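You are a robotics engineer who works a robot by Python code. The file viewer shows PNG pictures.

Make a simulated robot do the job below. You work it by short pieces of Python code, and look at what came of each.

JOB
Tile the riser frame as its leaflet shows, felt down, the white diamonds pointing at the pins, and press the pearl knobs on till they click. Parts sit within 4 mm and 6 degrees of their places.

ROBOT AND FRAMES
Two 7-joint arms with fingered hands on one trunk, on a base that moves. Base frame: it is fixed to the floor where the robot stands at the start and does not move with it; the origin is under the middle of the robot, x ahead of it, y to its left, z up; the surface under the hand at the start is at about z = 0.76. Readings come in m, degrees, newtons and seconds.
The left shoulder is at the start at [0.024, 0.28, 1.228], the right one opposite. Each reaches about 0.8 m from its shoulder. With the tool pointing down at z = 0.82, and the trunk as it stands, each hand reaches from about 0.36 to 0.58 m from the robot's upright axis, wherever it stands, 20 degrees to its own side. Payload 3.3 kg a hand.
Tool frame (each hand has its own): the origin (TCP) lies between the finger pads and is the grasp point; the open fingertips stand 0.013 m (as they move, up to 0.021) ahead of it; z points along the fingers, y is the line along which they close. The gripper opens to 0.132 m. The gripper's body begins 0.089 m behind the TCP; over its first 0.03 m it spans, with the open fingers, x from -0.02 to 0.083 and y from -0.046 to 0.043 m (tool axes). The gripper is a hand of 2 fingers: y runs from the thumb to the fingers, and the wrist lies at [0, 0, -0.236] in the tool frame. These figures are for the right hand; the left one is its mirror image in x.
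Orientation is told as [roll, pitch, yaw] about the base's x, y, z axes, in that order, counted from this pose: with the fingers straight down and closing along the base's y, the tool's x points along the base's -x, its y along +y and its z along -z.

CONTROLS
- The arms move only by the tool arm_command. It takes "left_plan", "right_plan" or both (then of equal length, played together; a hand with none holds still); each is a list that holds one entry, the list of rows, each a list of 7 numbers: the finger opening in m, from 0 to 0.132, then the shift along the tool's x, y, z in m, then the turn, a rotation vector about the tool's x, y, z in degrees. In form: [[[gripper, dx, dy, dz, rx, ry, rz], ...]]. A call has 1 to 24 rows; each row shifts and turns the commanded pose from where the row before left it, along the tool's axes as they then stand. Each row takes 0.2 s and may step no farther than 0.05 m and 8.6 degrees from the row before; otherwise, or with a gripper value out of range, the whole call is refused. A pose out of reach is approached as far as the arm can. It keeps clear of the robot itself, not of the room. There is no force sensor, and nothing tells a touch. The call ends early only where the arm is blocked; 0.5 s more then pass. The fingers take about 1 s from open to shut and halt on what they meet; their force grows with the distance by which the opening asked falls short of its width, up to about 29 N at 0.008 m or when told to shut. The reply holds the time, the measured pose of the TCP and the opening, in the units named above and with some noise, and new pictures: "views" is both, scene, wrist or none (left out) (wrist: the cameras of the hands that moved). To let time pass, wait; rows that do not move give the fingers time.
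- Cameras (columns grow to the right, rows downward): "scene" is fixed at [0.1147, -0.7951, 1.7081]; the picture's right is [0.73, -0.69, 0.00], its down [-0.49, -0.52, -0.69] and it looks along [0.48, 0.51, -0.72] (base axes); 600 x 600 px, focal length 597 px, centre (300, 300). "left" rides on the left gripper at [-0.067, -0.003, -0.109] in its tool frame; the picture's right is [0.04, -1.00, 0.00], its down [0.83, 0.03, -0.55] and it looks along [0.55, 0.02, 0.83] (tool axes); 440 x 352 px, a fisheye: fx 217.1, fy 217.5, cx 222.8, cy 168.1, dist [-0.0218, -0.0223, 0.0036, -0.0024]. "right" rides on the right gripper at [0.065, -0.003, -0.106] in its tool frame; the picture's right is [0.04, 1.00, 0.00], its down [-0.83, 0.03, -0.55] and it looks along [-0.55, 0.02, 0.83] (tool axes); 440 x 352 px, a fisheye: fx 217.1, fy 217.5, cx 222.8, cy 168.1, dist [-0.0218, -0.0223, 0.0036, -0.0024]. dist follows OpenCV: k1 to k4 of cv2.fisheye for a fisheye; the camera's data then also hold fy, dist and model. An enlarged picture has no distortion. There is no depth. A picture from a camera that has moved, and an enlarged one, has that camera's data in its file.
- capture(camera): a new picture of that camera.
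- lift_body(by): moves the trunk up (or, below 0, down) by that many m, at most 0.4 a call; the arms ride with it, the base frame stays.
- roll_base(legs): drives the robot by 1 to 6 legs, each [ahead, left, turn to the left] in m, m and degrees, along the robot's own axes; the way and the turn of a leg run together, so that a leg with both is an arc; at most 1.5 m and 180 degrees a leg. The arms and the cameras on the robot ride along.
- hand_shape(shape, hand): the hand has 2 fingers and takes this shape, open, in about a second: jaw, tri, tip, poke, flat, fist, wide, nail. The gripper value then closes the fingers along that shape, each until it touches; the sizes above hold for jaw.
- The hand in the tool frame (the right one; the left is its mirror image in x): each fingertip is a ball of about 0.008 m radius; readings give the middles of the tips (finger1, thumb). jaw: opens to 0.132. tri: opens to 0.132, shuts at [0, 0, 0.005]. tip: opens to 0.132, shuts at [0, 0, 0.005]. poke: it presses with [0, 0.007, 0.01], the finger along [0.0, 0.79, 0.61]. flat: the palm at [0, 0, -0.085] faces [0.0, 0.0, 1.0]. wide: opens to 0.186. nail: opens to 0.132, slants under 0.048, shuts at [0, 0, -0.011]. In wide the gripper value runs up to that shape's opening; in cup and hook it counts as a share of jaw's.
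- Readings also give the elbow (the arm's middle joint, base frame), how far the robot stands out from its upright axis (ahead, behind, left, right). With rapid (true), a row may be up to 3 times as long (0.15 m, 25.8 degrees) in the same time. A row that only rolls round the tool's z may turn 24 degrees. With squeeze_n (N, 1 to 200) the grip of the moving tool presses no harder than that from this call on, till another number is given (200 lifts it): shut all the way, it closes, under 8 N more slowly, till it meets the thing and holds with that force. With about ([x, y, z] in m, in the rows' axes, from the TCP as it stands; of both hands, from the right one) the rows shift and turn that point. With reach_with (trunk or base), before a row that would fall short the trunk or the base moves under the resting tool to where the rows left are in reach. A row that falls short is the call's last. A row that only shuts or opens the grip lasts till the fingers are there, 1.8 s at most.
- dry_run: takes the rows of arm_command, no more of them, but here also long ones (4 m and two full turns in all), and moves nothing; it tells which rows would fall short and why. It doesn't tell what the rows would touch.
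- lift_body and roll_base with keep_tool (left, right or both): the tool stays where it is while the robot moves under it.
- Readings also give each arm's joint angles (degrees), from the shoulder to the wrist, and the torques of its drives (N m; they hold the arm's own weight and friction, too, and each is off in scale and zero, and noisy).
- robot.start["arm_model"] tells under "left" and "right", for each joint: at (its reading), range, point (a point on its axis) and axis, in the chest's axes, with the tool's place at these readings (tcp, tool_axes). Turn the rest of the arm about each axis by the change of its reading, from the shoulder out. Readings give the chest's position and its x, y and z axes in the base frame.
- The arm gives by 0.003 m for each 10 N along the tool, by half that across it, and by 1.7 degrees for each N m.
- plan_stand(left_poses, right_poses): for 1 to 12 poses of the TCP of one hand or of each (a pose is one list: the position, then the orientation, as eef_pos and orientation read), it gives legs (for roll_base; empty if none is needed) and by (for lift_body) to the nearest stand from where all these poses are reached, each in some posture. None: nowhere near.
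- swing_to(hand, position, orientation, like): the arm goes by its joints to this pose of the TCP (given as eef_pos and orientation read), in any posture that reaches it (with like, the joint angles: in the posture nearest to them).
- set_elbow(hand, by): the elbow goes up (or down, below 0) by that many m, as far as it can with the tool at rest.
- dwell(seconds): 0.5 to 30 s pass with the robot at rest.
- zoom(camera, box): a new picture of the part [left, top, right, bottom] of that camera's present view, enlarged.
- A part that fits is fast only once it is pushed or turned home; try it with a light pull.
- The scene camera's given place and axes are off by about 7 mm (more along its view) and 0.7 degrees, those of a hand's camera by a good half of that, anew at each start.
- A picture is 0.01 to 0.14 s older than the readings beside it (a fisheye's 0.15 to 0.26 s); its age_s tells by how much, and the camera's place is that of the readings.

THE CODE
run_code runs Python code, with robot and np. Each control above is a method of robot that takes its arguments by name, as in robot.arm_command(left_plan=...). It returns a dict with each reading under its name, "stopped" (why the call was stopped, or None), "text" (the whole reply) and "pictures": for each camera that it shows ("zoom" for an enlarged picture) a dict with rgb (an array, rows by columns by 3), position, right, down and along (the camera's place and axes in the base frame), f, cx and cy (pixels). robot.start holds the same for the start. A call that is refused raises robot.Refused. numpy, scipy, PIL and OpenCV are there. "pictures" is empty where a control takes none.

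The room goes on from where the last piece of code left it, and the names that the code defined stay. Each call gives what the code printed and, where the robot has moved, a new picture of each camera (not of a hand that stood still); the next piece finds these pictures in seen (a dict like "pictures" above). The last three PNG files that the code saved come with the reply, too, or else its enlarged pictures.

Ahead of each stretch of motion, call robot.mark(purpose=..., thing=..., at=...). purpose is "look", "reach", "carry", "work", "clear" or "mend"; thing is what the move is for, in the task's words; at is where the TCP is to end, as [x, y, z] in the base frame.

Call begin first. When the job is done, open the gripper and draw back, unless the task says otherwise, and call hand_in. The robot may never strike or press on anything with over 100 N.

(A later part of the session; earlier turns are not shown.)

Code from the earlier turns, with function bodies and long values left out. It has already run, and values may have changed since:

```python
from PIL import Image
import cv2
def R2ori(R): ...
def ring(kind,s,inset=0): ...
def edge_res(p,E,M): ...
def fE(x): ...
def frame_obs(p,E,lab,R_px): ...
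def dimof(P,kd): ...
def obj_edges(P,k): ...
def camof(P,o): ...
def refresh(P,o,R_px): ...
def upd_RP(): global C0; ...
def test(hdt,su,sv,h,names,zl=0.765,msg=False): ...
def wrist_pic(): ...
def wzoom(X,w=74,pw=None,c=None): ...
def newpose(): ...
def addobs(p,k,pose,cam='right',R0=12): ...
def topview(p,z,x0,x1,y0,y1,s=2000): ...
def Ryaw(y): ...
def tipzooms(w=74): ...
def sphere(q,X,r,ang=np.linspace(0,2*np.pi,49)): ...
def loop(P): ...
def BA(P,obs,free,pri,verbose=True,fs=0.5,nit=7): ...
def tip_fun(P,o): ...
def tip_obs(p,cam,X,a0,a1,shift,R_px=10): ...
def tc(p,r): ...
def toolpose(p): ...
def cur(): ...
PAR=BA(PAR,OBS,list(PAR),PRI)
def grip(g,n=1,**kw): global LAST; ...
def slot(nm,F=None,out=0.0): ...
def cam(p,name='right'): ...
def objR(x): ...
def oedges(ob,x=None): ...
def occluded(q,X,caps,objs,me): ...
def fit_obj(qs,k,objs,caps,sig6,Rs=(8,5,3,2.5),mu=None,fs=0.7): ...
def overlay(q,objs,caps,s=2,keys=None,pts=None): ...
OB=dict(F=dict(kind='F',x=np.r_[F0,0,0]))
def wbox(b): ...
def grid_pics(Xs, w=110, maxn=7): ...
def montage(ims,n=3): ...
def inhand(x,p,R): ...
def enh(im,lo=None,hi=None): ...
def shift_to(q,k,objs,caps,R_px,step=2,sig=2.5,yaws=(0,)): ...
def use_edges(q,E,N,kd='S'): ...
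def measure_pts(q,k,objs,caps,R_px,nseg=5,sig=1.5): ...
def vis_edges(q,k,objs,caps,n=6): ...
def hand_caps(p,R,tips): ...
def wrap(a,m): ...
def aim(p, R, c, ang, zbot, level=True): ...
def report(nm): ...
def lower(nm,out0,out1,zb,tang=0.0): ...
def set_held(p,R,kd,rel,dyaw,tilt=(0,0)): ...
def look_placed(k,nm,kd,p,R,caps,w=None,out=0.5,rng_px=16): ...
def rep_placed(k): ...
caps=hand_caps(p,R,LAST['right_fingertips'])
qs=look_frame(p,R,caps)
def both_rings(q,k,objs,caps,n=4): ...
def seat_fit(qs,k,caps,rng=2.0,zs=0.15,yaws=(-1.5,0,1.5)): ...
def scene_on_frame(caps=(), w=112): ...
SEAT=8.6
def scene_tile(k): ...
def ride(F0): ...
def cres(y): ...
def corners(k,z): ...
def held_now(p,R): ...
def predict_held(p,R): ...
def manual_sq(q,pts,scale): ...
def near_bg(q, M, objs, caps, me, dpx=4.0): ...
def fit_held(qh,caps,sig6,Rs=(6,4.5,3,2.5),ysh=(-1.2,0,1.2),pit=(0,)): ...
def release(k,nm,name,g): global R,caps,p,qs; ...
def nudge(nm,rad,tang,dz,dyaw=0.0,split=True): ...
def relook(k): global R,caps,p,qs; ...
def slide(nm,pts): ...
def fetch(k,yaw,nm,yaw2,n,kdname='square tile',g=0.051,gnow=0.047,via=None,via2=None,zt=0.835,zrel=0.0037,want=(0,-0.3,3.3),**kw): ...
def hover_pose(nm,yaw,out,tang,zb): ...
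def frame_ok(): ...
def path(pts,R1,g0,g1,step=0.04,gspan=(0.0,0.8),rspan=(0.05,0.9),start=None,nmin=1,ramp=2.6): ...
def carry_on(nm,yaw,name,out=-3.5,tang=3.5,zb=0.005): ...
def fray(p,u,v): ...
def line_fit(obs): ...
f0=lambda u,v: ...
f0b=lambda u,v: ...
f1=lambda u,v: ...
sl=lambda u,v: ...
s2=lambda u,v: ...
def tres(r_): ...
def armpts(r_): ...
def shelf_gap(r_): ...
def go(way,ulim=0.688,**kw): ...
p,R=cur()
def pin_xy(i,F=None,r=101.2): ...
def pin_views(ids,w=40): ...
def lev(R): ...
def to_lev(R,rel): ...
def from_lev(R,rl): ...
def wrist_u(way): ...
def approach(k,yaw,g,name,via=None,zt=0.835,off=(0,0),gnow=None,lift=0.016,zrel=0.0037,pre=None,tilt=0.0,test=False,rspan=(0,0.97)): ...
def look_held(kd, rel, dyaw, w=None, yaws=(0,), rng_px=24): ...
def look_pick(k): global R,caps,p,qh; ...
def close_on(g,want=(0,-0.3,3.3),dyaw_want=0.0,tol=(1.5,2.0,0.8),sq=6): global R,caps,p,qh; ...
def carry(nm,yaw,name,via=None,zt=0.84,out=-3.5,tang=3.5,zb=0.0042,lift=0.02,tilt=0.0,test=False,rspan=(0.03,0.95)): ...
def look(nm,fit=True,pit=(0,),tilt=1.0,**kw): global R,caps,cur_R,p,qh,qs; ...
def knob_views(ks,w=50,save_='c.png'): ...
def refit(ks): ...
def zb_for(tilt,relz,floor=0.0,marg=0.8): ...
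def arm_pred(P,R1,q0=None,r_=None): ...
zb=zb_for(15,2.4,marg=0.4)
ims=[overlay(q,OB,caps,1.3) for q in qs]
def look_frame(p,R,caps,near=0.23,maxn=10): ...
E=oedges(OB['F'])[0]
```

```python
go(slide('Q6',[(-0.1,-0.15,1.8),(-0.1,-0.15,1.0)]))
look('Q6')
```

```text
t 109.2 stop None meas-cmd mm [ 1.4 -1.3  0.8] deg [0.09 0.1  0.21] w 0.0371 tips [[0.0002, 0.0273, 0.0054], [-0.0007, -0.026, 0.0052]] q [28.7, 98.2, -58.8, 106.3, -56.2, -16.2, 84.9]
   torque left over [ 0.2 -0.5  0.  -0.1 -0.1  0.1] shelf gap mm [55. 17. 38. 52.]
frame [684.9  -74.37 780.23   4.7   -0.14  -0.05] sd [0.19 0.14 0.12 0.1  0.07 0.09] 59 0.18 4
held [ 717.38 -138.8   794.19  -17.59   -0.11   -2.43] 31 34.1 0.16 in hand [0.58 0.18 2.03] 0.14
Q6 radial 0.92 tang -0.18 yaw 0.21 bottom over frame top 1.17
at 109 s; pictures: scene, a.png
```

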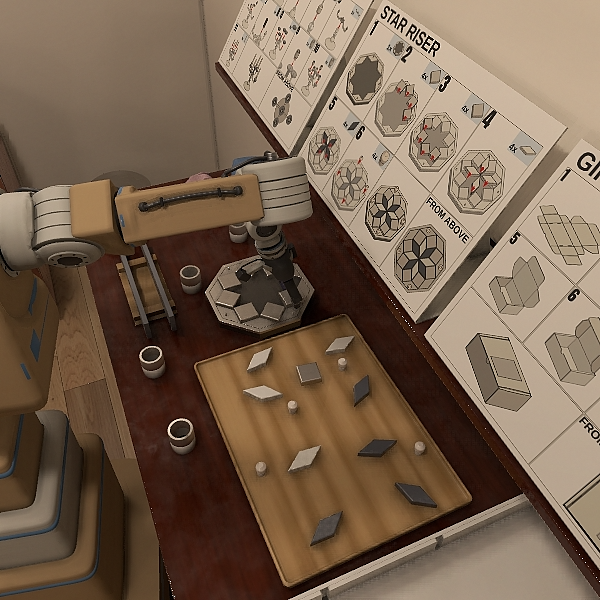

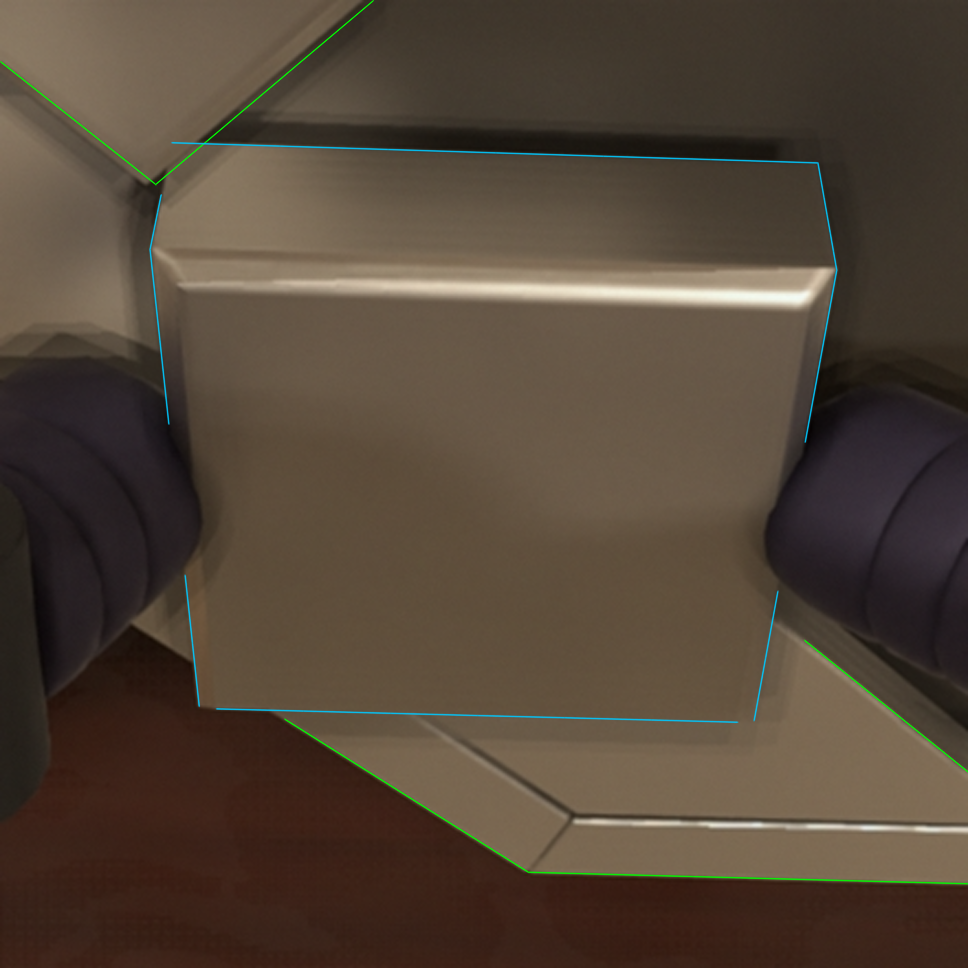

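```python
nudge('Q6',-1.4,0.1,-0.3)
look('Q6')
```

```text
t 110.1 stop None meas-cmd mm [1.  0.5 2.4] deg [0.16 0.02 0.19] w 0.0372 tips [[0.0002, 0.0273, 0.0054], [0.0002, -0.0265, 0.0035]] q [28.8, 98.0, -58.6, 106.4, -56.5, -16.4, 85.2]
   torque left over [-0.6 -0.6 -0.4  0.  -0.3  0.2] shelf gap mm [55. 17. 39. 52.]
frame [684.67 -73.08 781.86   4.67  -0.13  -0.07] sd [0.18 0.13 0.1  0.09 0.07 0.08] 56 0.21 4
held [ 715.93 -135.8   797.11  -17.89   -0.24   -4.6 ] 31 35.4 0.19 in hand [1.46 0.08 0.58] -0.13
Q6 radial -0.79 tang -0.14 yaw -0.05 bottom over frame top 2.49
at 110 s; pictures: scene, a.png
```

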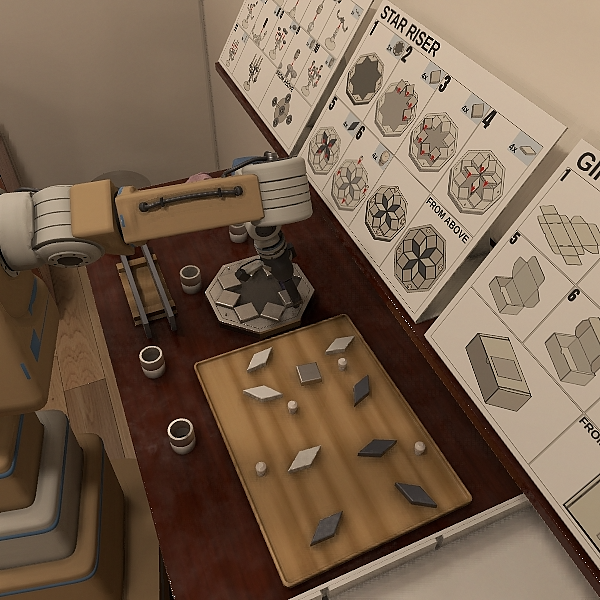

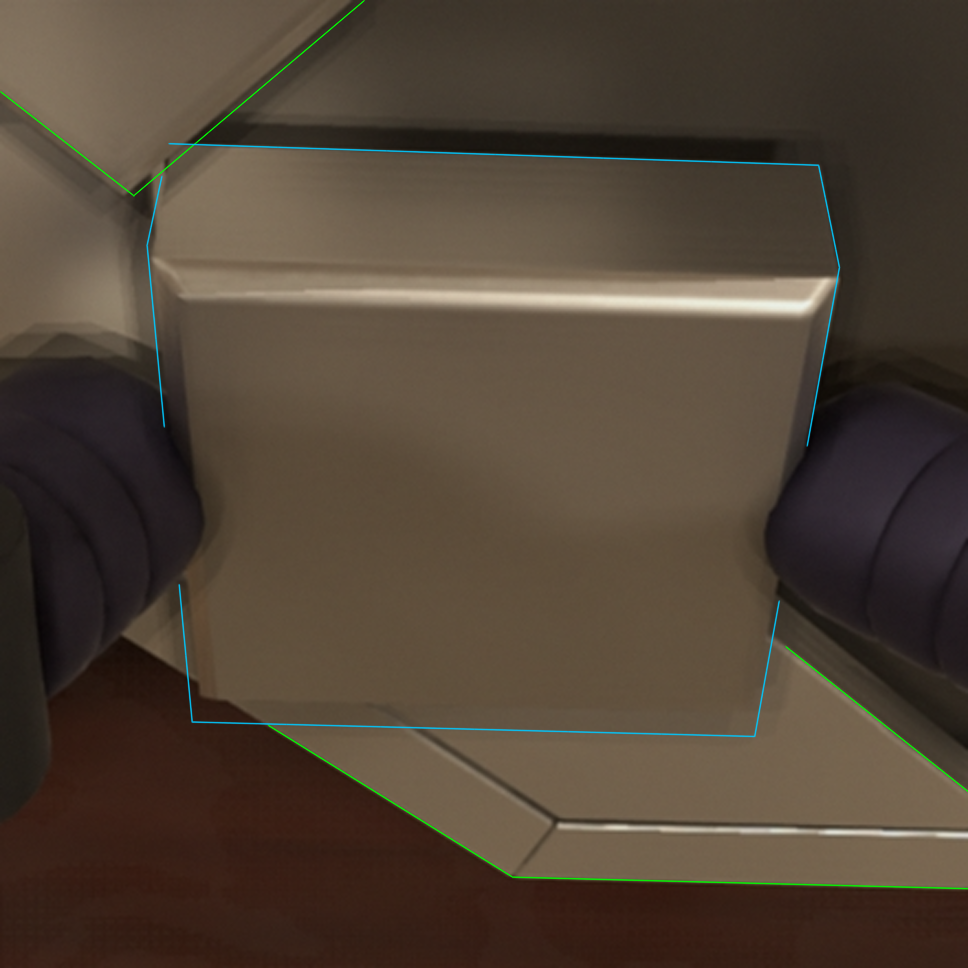

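```python
def reset_held(rel,dyaw=0.0):
    p,R=cur();OB['H']['x']=np.r_[p*1000+R@from_lev(R,rel),R2ori(R)[2]+dyaw,0,0];held_now(p,R)
reset_held([0.35,0.1,2.3],0.1)
look('Q6')
```

```text
frame [684.69 -72.97 781.97   4.59  -0.17   0.  ] sd [0.06 0.12 0.12 0.08 0.06 0.08] 85 0.19 5
held [ 716.8  -135.97  795.75  -17.45    0.2     0.33] 31 37.6 0.09 in hand [0.58 0.19 1.95] 0.31
Q6 radial -0.99 tang -0.12 yaw 0.46 bottom over frame top 0.97
at 110 s; pictures: a.png
```

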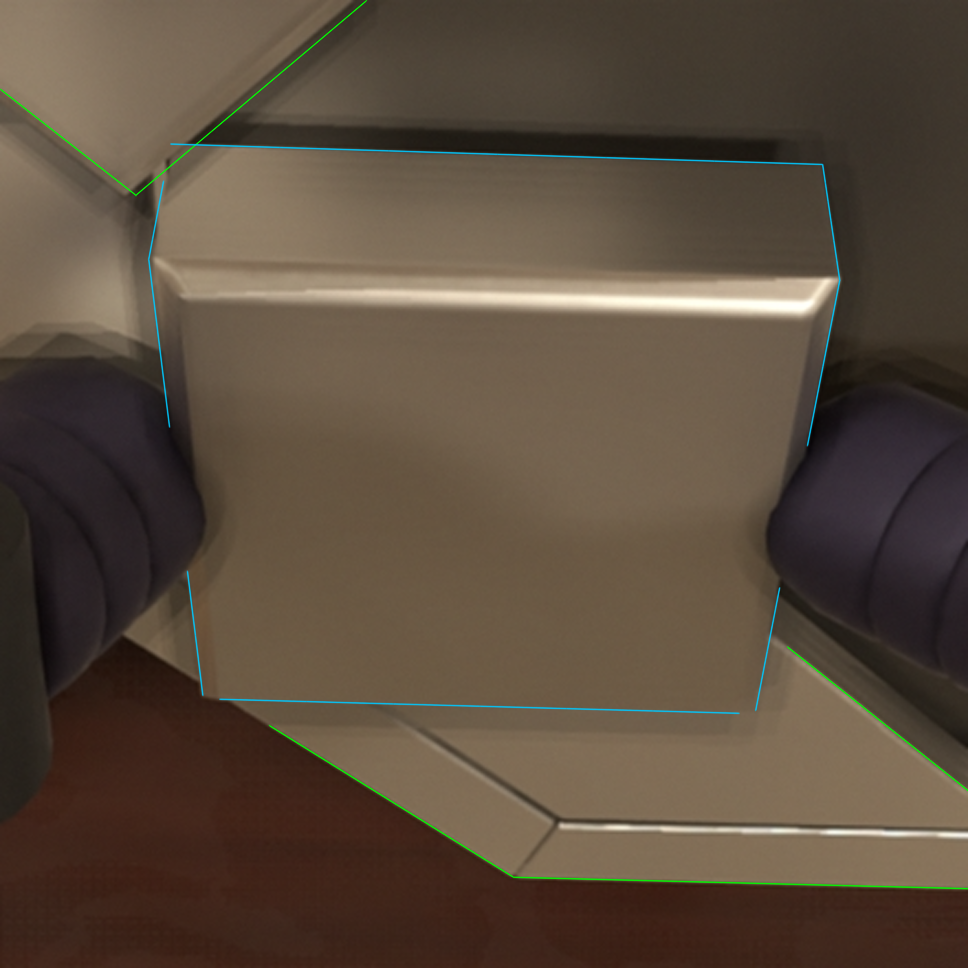

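```python
nudge('Q6',1.3,0.0,0.0,split=False)
look('Q6')
```

```text
t 110.8 stop None meas-cmd mm [ 1.7  0.7 -0.1] deg [0.23 0.2  0.18] w 0.0375 tips [[0.0002, 0.0273, 0.0054], [0.0002, -0.0265, 0.0035]] q [28.7, 98.2, -58.6, 106.1, -56.4, -16.0, 84.8]
   torque left over [-0.1  1.1  0.1 -0.1  0.  -0.3] shelf gap mm [54. 16. 38. 52.]
frame [685.44 -72.58 780.14   4.56  -0.08  -0.02] sd [0.17 0.13 0.13 0.09 0.06 0.09] 52 0.13 4
held [ 718.47 -136.72  793.4   -17.77   -0.11    1.03] 31 38.9 0.13 in hand [0.36 0.37 2.27] -0.02
Q6 radial 0.37 tang 0.06 yaw 0.16 bottom over frame top 0.46
at 111 s; pictures: scene, a.png
```

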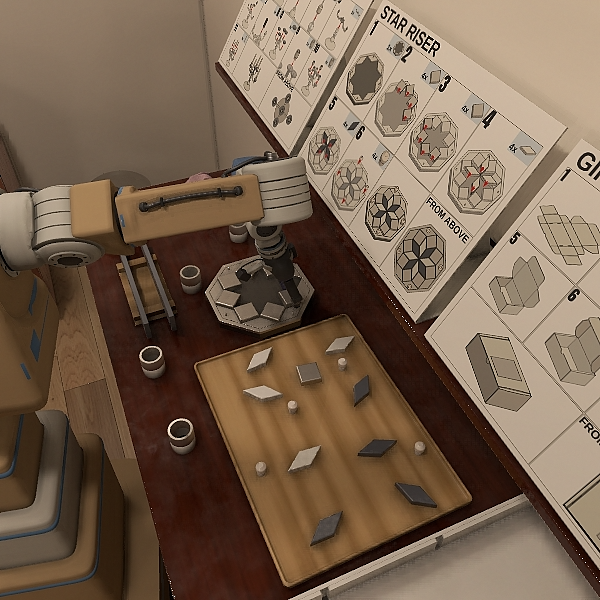

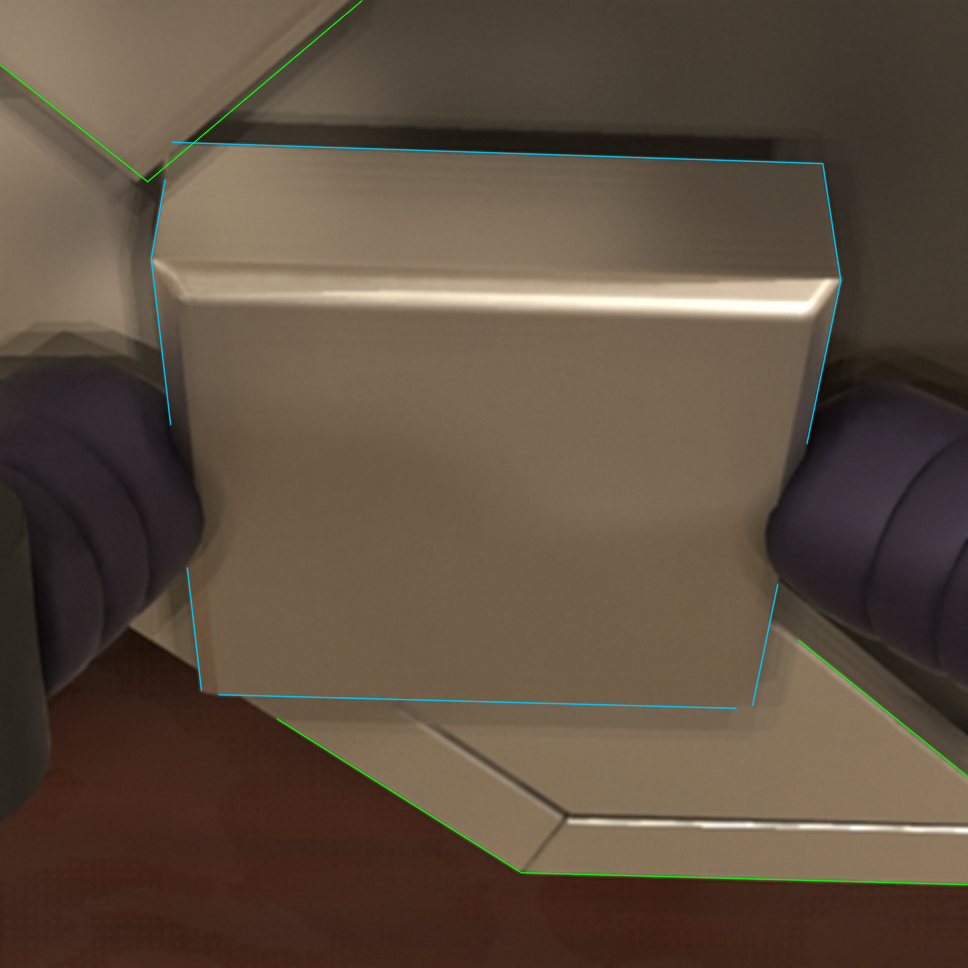

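```python
release('S8','Q6','square tile 7',0.047)
frame_ok()
refit(['S2','S7','S4'])
pin_views([3])
ok=scene_tile('S5')
way=approach('S5',-27.9,0.051,'square tile 8',gnow=0.047,off=(0,0.5),tilt=-27,test=True,zrel=0.0037)
print(arm_pred(way[-1][1],way[-1][2],[40,120,-100,110,-30,-20,50]))
```

```text
grip t 111.8 None w 0.045 [[-0.0001, 0.0312, 0.0052], [-0.0002, -0.0296, 0.0042]]
frame [684.87 -73.3  779.88   4.61  -0.11   0.04] sd [0.06 0.12 0.12 0.07 0.06 0.08] 81 0.17 5
S8 Q6 radial 0.20 tang -0.07 yaw 0.14 top over frame 8.66 tilt -0.0 0.0 32 0.22
frame in scene moved [-0.04  0.07  0.   -0.06]
S2 Q5 radial 0.96 tang -0.25 yaw -0.19 top over frame 8.74 tilt 0.0 0.0 40 0.22
S7 Q0 radial -0.06 tang 0.09 yaw 0.17 top over frame 8.54 tilt -0.0 0.0 34 0.22
S4 Q1 radial 0.09 tang -0.31 yaw -0.22 top over frame 8.50 tilt -0.0 0.0 38 0.65
scene S5 shift [ 0.4   0.14 -0.88] 31 0.34
14 [0.66  0.66  0.652 0.638 0.622 0.605 0.589 0.576 0.571 0.571 0.571 0.571 0.571 0.571] every row is in reach
right fingertips at the last pose, as now bent (base frame): [[0.628, -0.275, 0.779], [0.599, -0.329, 0.779]]
(array([  42.9,  115.5, -117.4,  125.9,   -9.2,  -41.9,   74.3]), array([146.,  92.,  98.,  95.]), np.float64(0.0))
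at 112 s; pictures: scene, right, a.png, b.png
```

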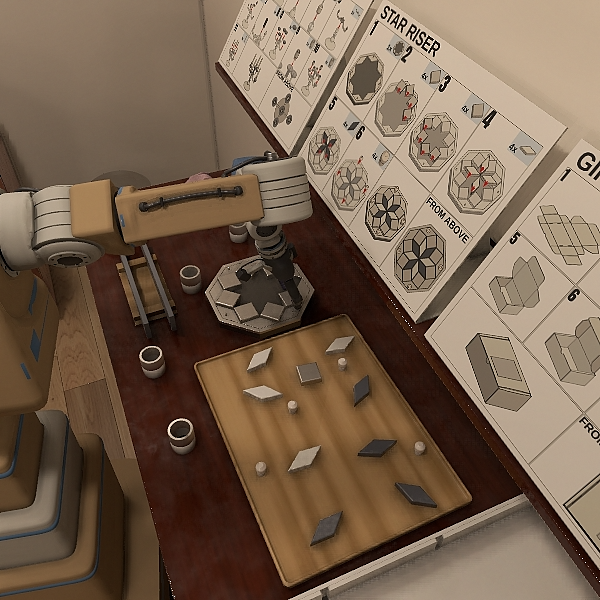

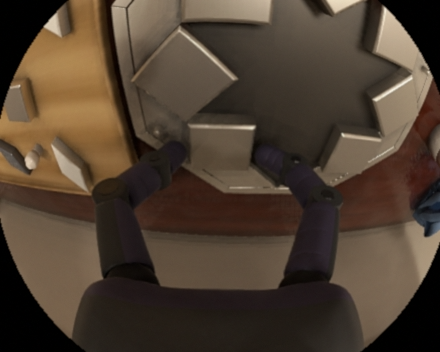

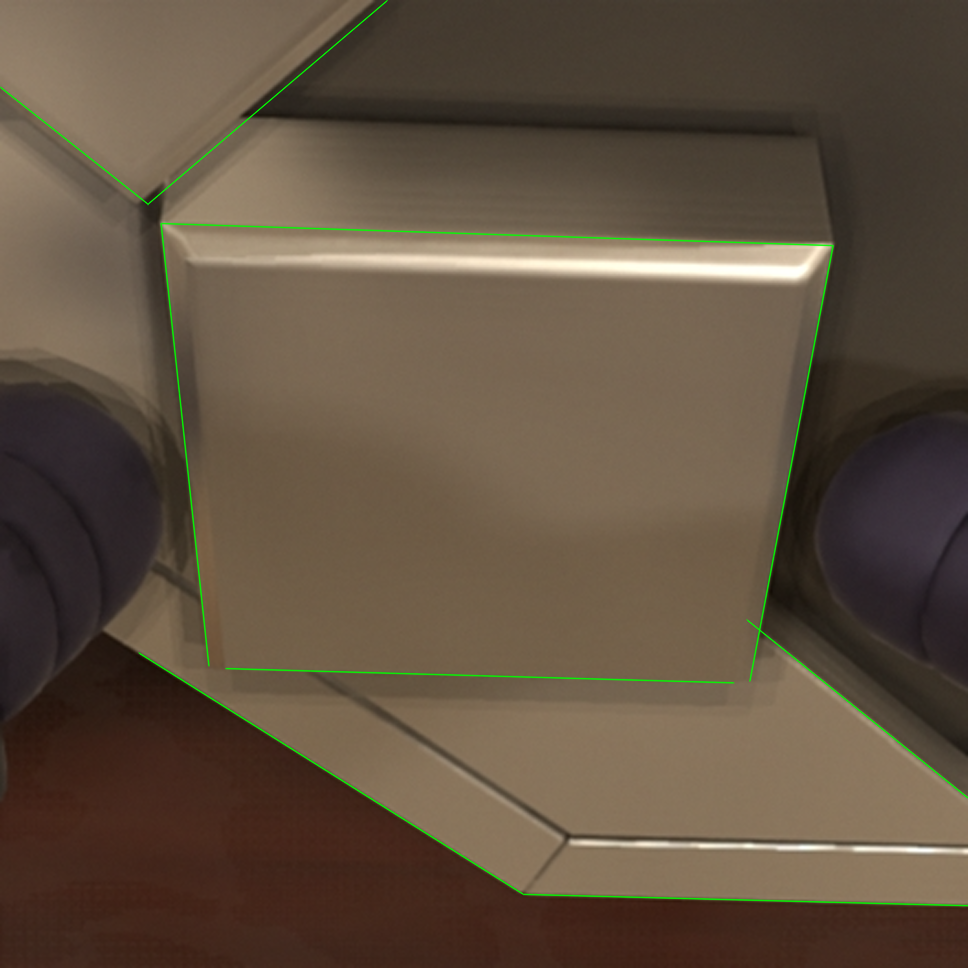

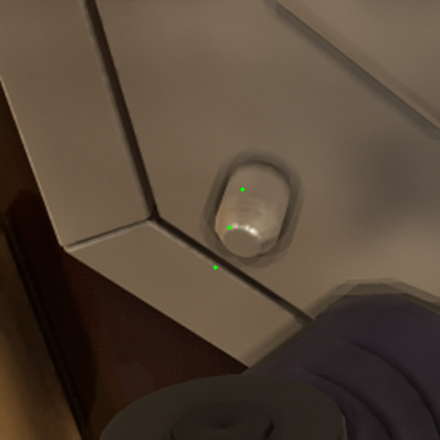

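```python
if ok and approach('S5',-27.9,0.051,'square tile 8',gnow=0.047,off=(0.8,0.5),tilt=-27,zrel=0.0033):
    look_pick('S5')
```

```text
t 114.7 stop None meas-cmd mm [-0.3  0.5  0.7] deg [ 0.13  0.03 -0.27] w 0.0503 tips [[0.0004, 0.0332, 0.0047], [-0.0012, -0.0342, 0.0048]] q [34.8, 115.0, -113.6, 126.9, -4.6, -41.7, 75.3]
   torque left over [ 0.1  0.6  0.1 -0.  -0.1  0.1] shelf gap mm [148.  95.  99.  92.]
held [ 613.1  -302.45  779.07  -27.98   -0.12   -0.17] sd [0.12 0.07 0.1  0.15 0.22 0.16] 43 0.1 in hand [ 0.92 -0.64  4.37] 0.25
at 115 s; pictures: scene, right, a.png
```

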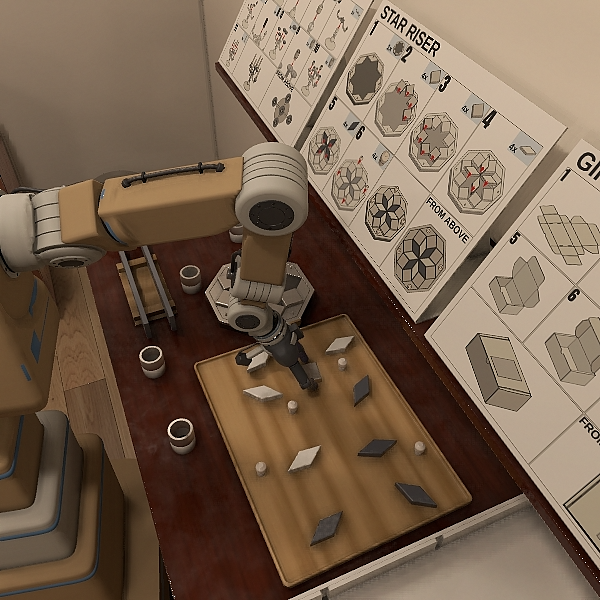

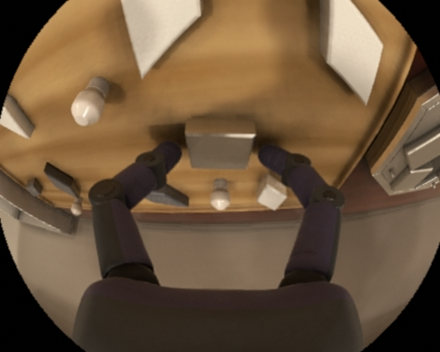

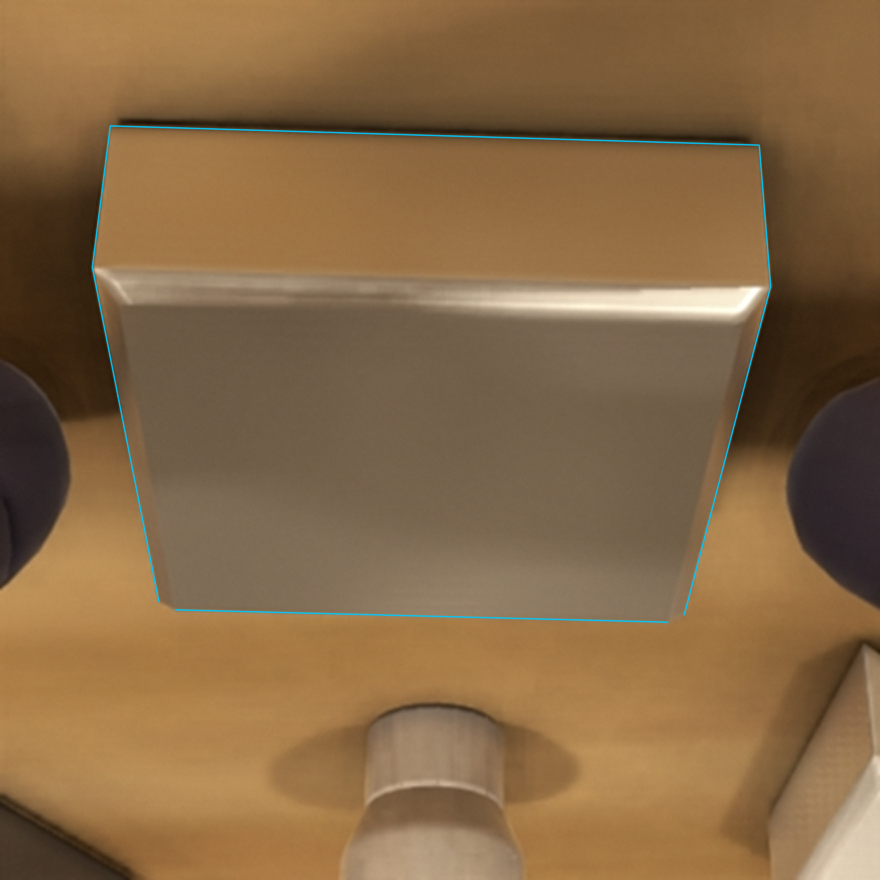

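```python
knob_views(['K1','K2'])
close_on(0.051,want=(0.6,-0.5,3.5),tol=(1.2,2.0,0.6))
print(frame_ok())
way=carry('Q7',27.0,'square tile 8 to the riser frame',out=-3.5,tang=0.0,tilt=-27,zb=0.0135,test=True)
print(arm_pred(way[-1][1],way[-1][2]))
```

```text
t 115.4 stop None meas-cmd mm [-0.8  1.3  1.2] deg [-0.04  0.01 -0.12] w 0.0503 tips [[0.0004, 0.0332, 0.0047], [-0.0012, -0.0342, 0.0048]] q [34.8, 114.7, -113.8, 126.9, -4.4, -42.1, 74.9]
   torque left over [-0.5  0.7 -0.2 -0.3 -0.1  0. ] shelf gap mm [149.  95.  99.  92.]
grip t 116.5 None w 0.0378 [[-0.0001, 0.0262, 0.0057], [0.0001, -0.0271, 0.0039]]
held [ 612.71 -302.36  778.82  -27.85    0.11   -0.22] sd [0.15 0.09 0.13 0.22 0.24 0.17] 32 0.11 in hand [ 1.42 -0.38  3.98] 0.12
frame in scene moved [-0.08 -0.03 -0.    0.05]
True
14 [0.571 0.571 0.572 0.579 0.591 0.605 0.621 0.639 0.656 0.663 0.663 0.663 0.663 0.663] every row is in reach
right fingertips at the last pose, as now bent (base frame): [[0.739, -0.07, 0.807], [0.762, -0.118, 0.808]]
(array([ 49.4, 103.2, -85.1, 108.3, -29.7, -17.2,  31.1]), array([55., 15., 39., 62.]), np.float64(0.0))
at 117 s; pictures: scene, right, c.png, b.png
```

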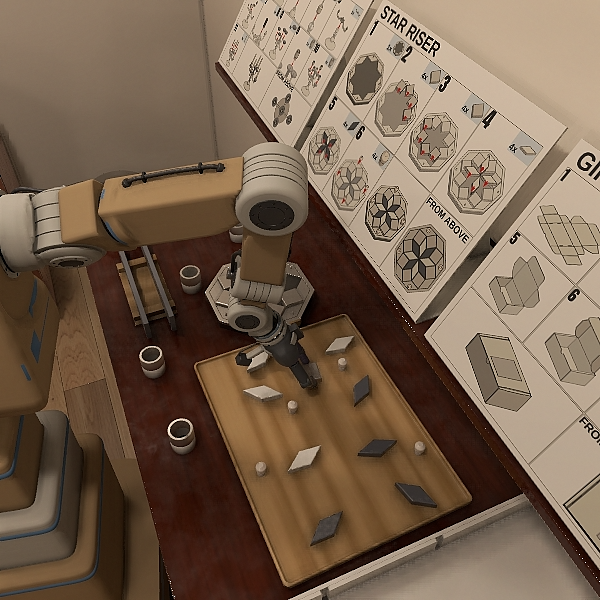

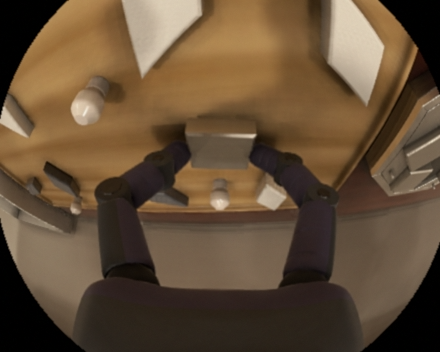

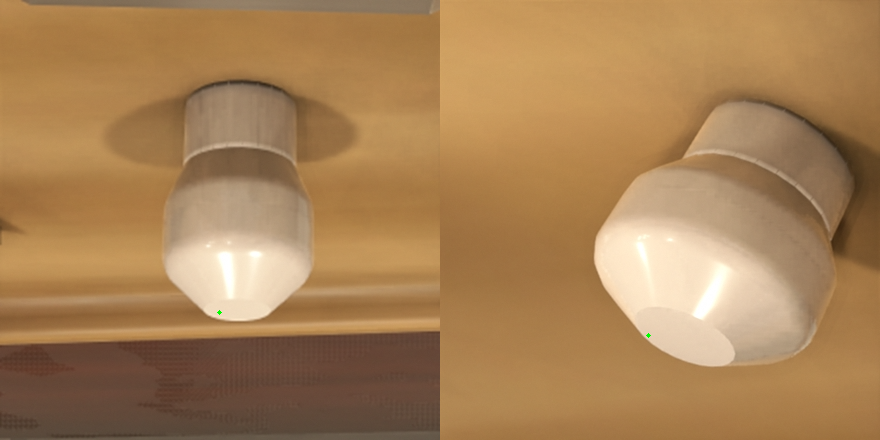

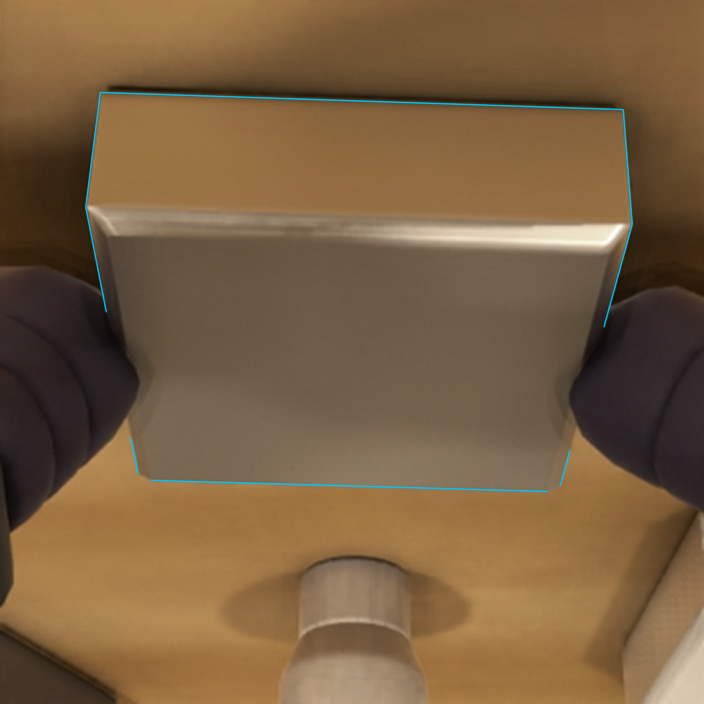

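```python
if carry('Q7',27.0,'square tile 8 to the riser frame',out=-3.5,tang=0.0,tilt=-27,zb=0.0135):
    look('Q7',pit=(-2,0,2))
    Image.fromarray(montage([overlay(q,OB,caps,1) for q in qs]) if False else np.hstack([overlay(q,OB,caps,0.8) for q in qs[:4]])).save('b.png')
```

```text
t 119.7 stop None meas-cmd mm [-0.  -1.2  1.1] deg [-0.07 -0.11 -0.03] w 0.0381 tips [[-0.0001, 0.027, 0.0052], [0.0001, -0.0271, 0.0039]] q [30.5, 105.0, -72.5, 110.0, -23.3, -17.0, 34.0]
   torque left over [ 0.4 -0.1  0.2  0.2 -0.1 -0.1] shelf gap mm [56. 19. 43. 64.]
frame [685.51 -74.25 781.74   4.56   0.01  -0.04] sd [0.21 0.08 0.12 0.1  0.07 0.07] 54 0.14 3
held [749.31 -95.35 807.56  26.7   -0.24  -0.59] 30 38.8 0.11 in hand [ 1.46 -0.54  4.57] -0.33
Q7 radial -4.30 tang -0.37 yaw -0.36 bottom over frame top 13.02
at 120 s; pictures: scene, right, a.png, b.png
```

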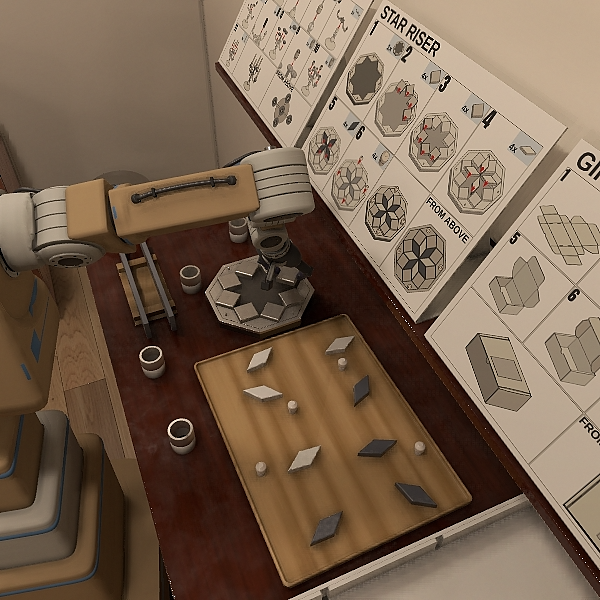

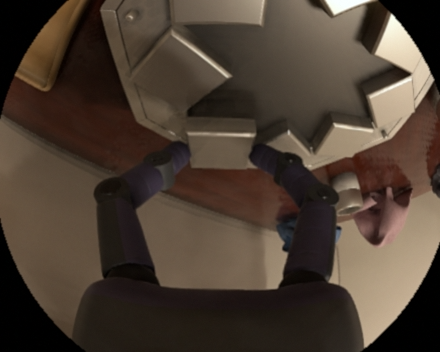

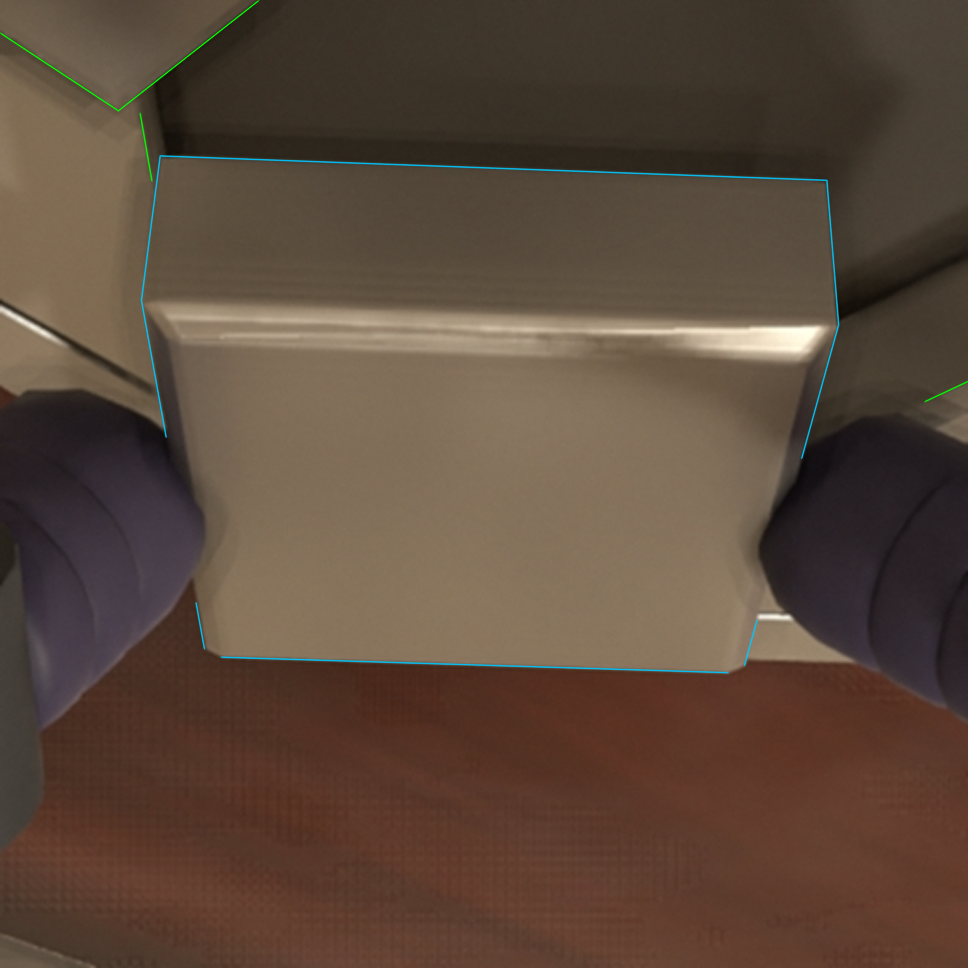

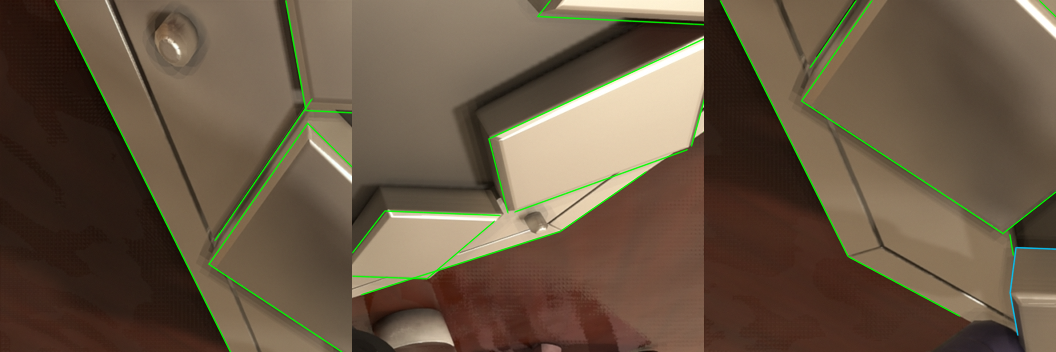

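```python
def poly(ob,z=0.0):
    d=dimof(PAR,ob['kind']);o=np.c_[ring(ob['kind'],d['s'])*1000,np.full(4,z)];return (o@objR(ob['x']).T+ob['x'][:3])[:,:2]
def sep(A,B):
    best=-1e9
    for P,Q in ((A,B),(B,A)):
        for j in range(4):
            e=P[(j+1)%4]-P[j];n=np.array([e[1],-e[0]]);n/=np.linalg.norm(n);best=max(best,((Q-P[j])@n).min())
    return best
def gaps(k='H',d=(0,0),lim=6):
    A=poly(OB[k],-12.8 if k=='H' else 0)+d
    return {j:round(float(g),2) for j in OB if j not in ('F',k) for g in [sep(A,poly(OB[j]))] if g<lim}
def refit(ks,show=None):
    ims=[]
    for k in ks:
        q=cam(wzoom(OB[k]['x'][:3]/1000,96 if OB[k]['kind']=='S' else 135));OB[k]['x'][2]=OB['F']['x'][2]+SEAT;seat_fit([q],k,caps);rep_placed(k);ims.append(overlay(q,OB,caps,1.4 if len(ks)<3 else 1.1))
    if show: Image.fromarray(np.hstack(ims) if len(ims)!=4 else np.vstack([np.hstack(ims[:2]),np.hstack(ims[2:])])).save(show)
print(gaps())
refit(['S8','S7'],'b.png');print(gaps())
```

```text
{'S7': 1.53, 'S8': 0.86}
S8 Q6 radial 0.03 tang -0.54 yaw 0.16 top over frame 8.87 tilt 0.0 0.0 36 0.44
S7 Q0 radial -0.12 tang 0.30 yaw 0.02 top over frame 8.60 tilt -0.0 0.0 15 0.07
{'S7': 1.59, 'S8': 1.07}
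at 120 s; pictures: b.png
```

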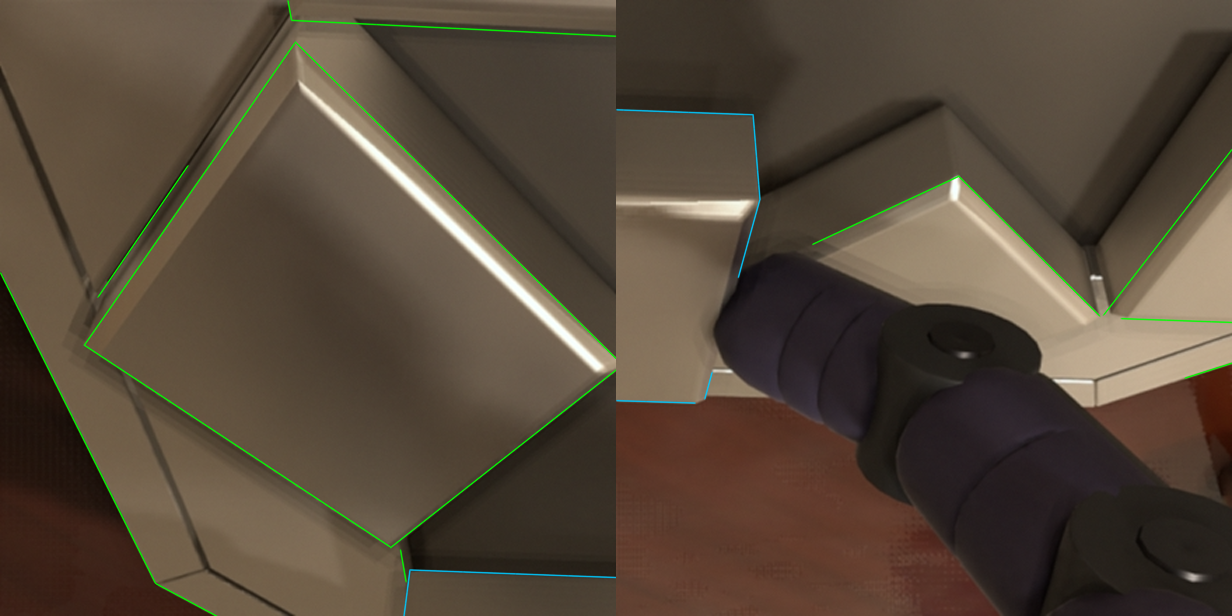

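```python
robot.mark(purpose='carry',thing='square tile 8 into its notch',at=[float(p[0]+0.004),float(p[1]-0.001),float(p[2]-0.013)])
go(slide('Q7',[(-3.6,-0.1,11.0),(-3.2,-0.1,8.0),(-3.0,-0.1,5.0),(-3.0,-0.1,2.8)]))
look('Q7',pit=(-2,0,2));print(gaps())
```

```text
t 121.0 stop None meas-cmd mm [1.4 0.4 0.5] deg [ 0.01 -0.11 -0.48] w 0.0381 tips [[-0.0001, 0.027, 0.0052], [0.0001, -0.0271, 0.0039]] q [29.9, 103.6, -73.3, 108.5, -22.0, -17.1, 33.2]
   torque left over [ 0.2  0.5 -0.2 -0.3  0.  -0.1] shelf gap mm [61. 17. 40. 61.]
frame [686.49 -72.64 780.64   4.46  -0.03  -0.05] sd [0.41 0.16 0.14 0.13 0.08 0.08] 53 0.13 6
held [752.05 -94.41 797.12  26.32  -0.41  -0.72] 27 33.8 0.14 in hand [ 1.41 -0.56  4.58] -0.59
Q7 radial -2.37 tang -0.34 yaw -0.64 bottom over frame top 3.68
{'S7': 1.56, 'S8': 1.1}
at 121 s; pictures: scene, right, a.png
```

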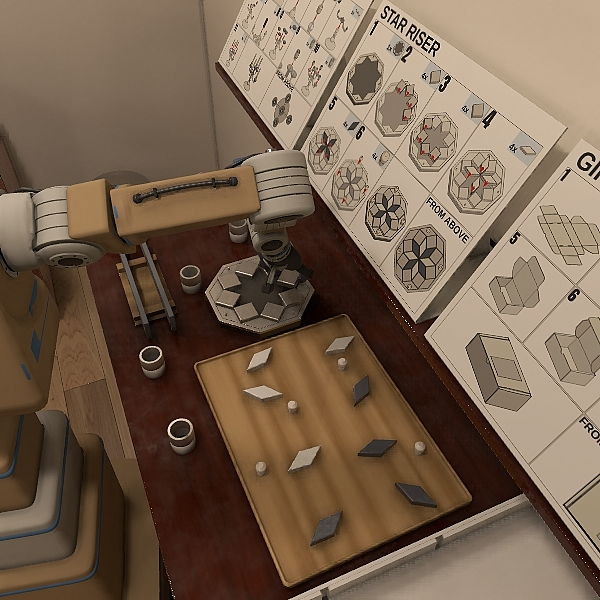

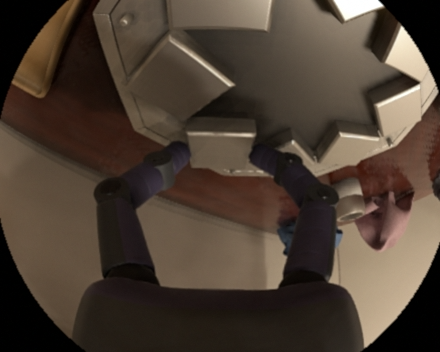

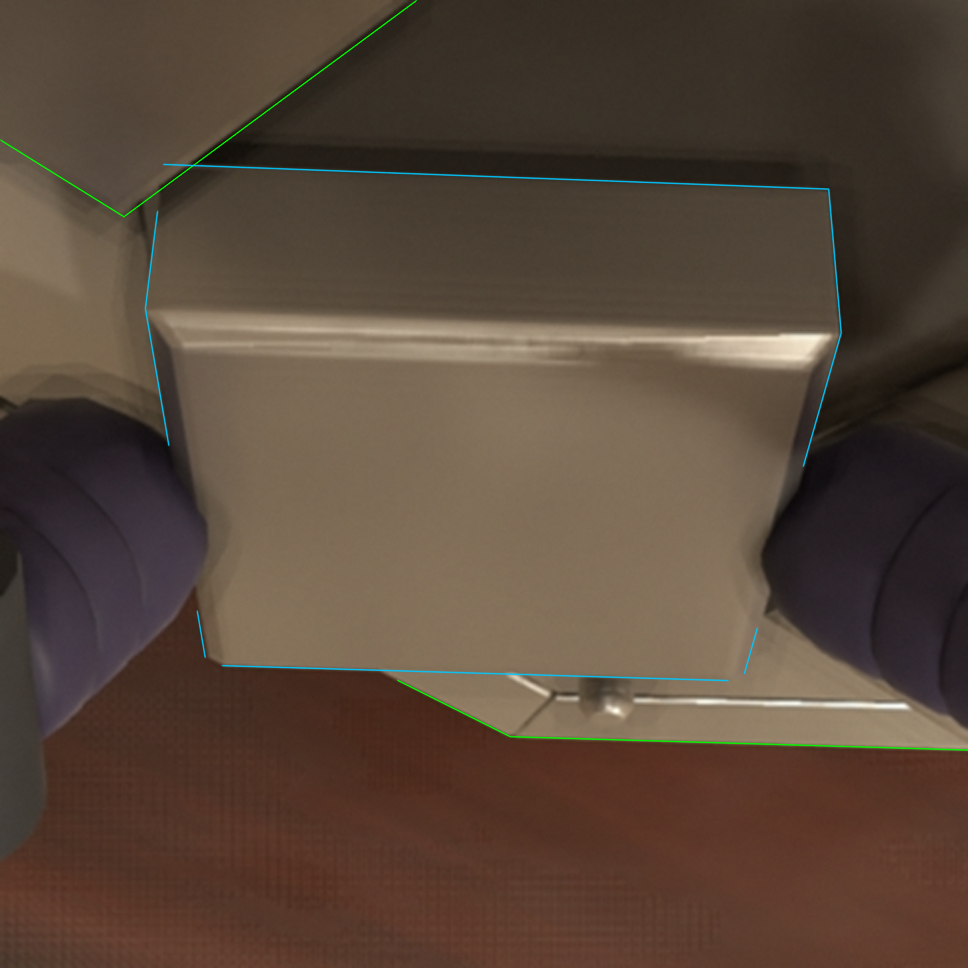

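```python
go(slide('Q7',[(-2.3,-0.15,1.5),(-2.2,-0.1,-0.3),(-0.8,-0.1,-0.3),(0.3,-0.1,-0.3)]))
look('Q7',pit=(-2,0,2));print(gaps())
```

```text
t 122.3 stop None meas-cmd mm [-1.7 -0.2  0.5] deg [-0.07 -0.02  0.17] w 0.0381 tips [[-0.0001, 0.027, 0.0052], [0.0001, -0.0271, 0.0039]] q [29.6, 103.1, -73.8, 107.0, -20.8, -16.0, 31.6]
   torque left over [ 0.4  0.8  0.2 -0.3  0.1 -0.2] shelf gap mm [60. 13. 36. 60.]
frame [684.88 -72.87 780.65   4.84  -0.05   0.08] sd [0.33 0.1  0.17 0.12 0.09 0.06] 58 0.34 4
held [751.67 -95.29 793.2   27.78  -0.27   2.23] 24 28.6 0.19 in hand [ 1.47 -0.33  4.59] -0.38
Q7 radial -1.50 tang -1.50 yaw 0.44 bottom over frame top -0.24
{'S7': 2.73, 'S8': -0.05}
at 122 s; pictures: scene, right, a.png
```

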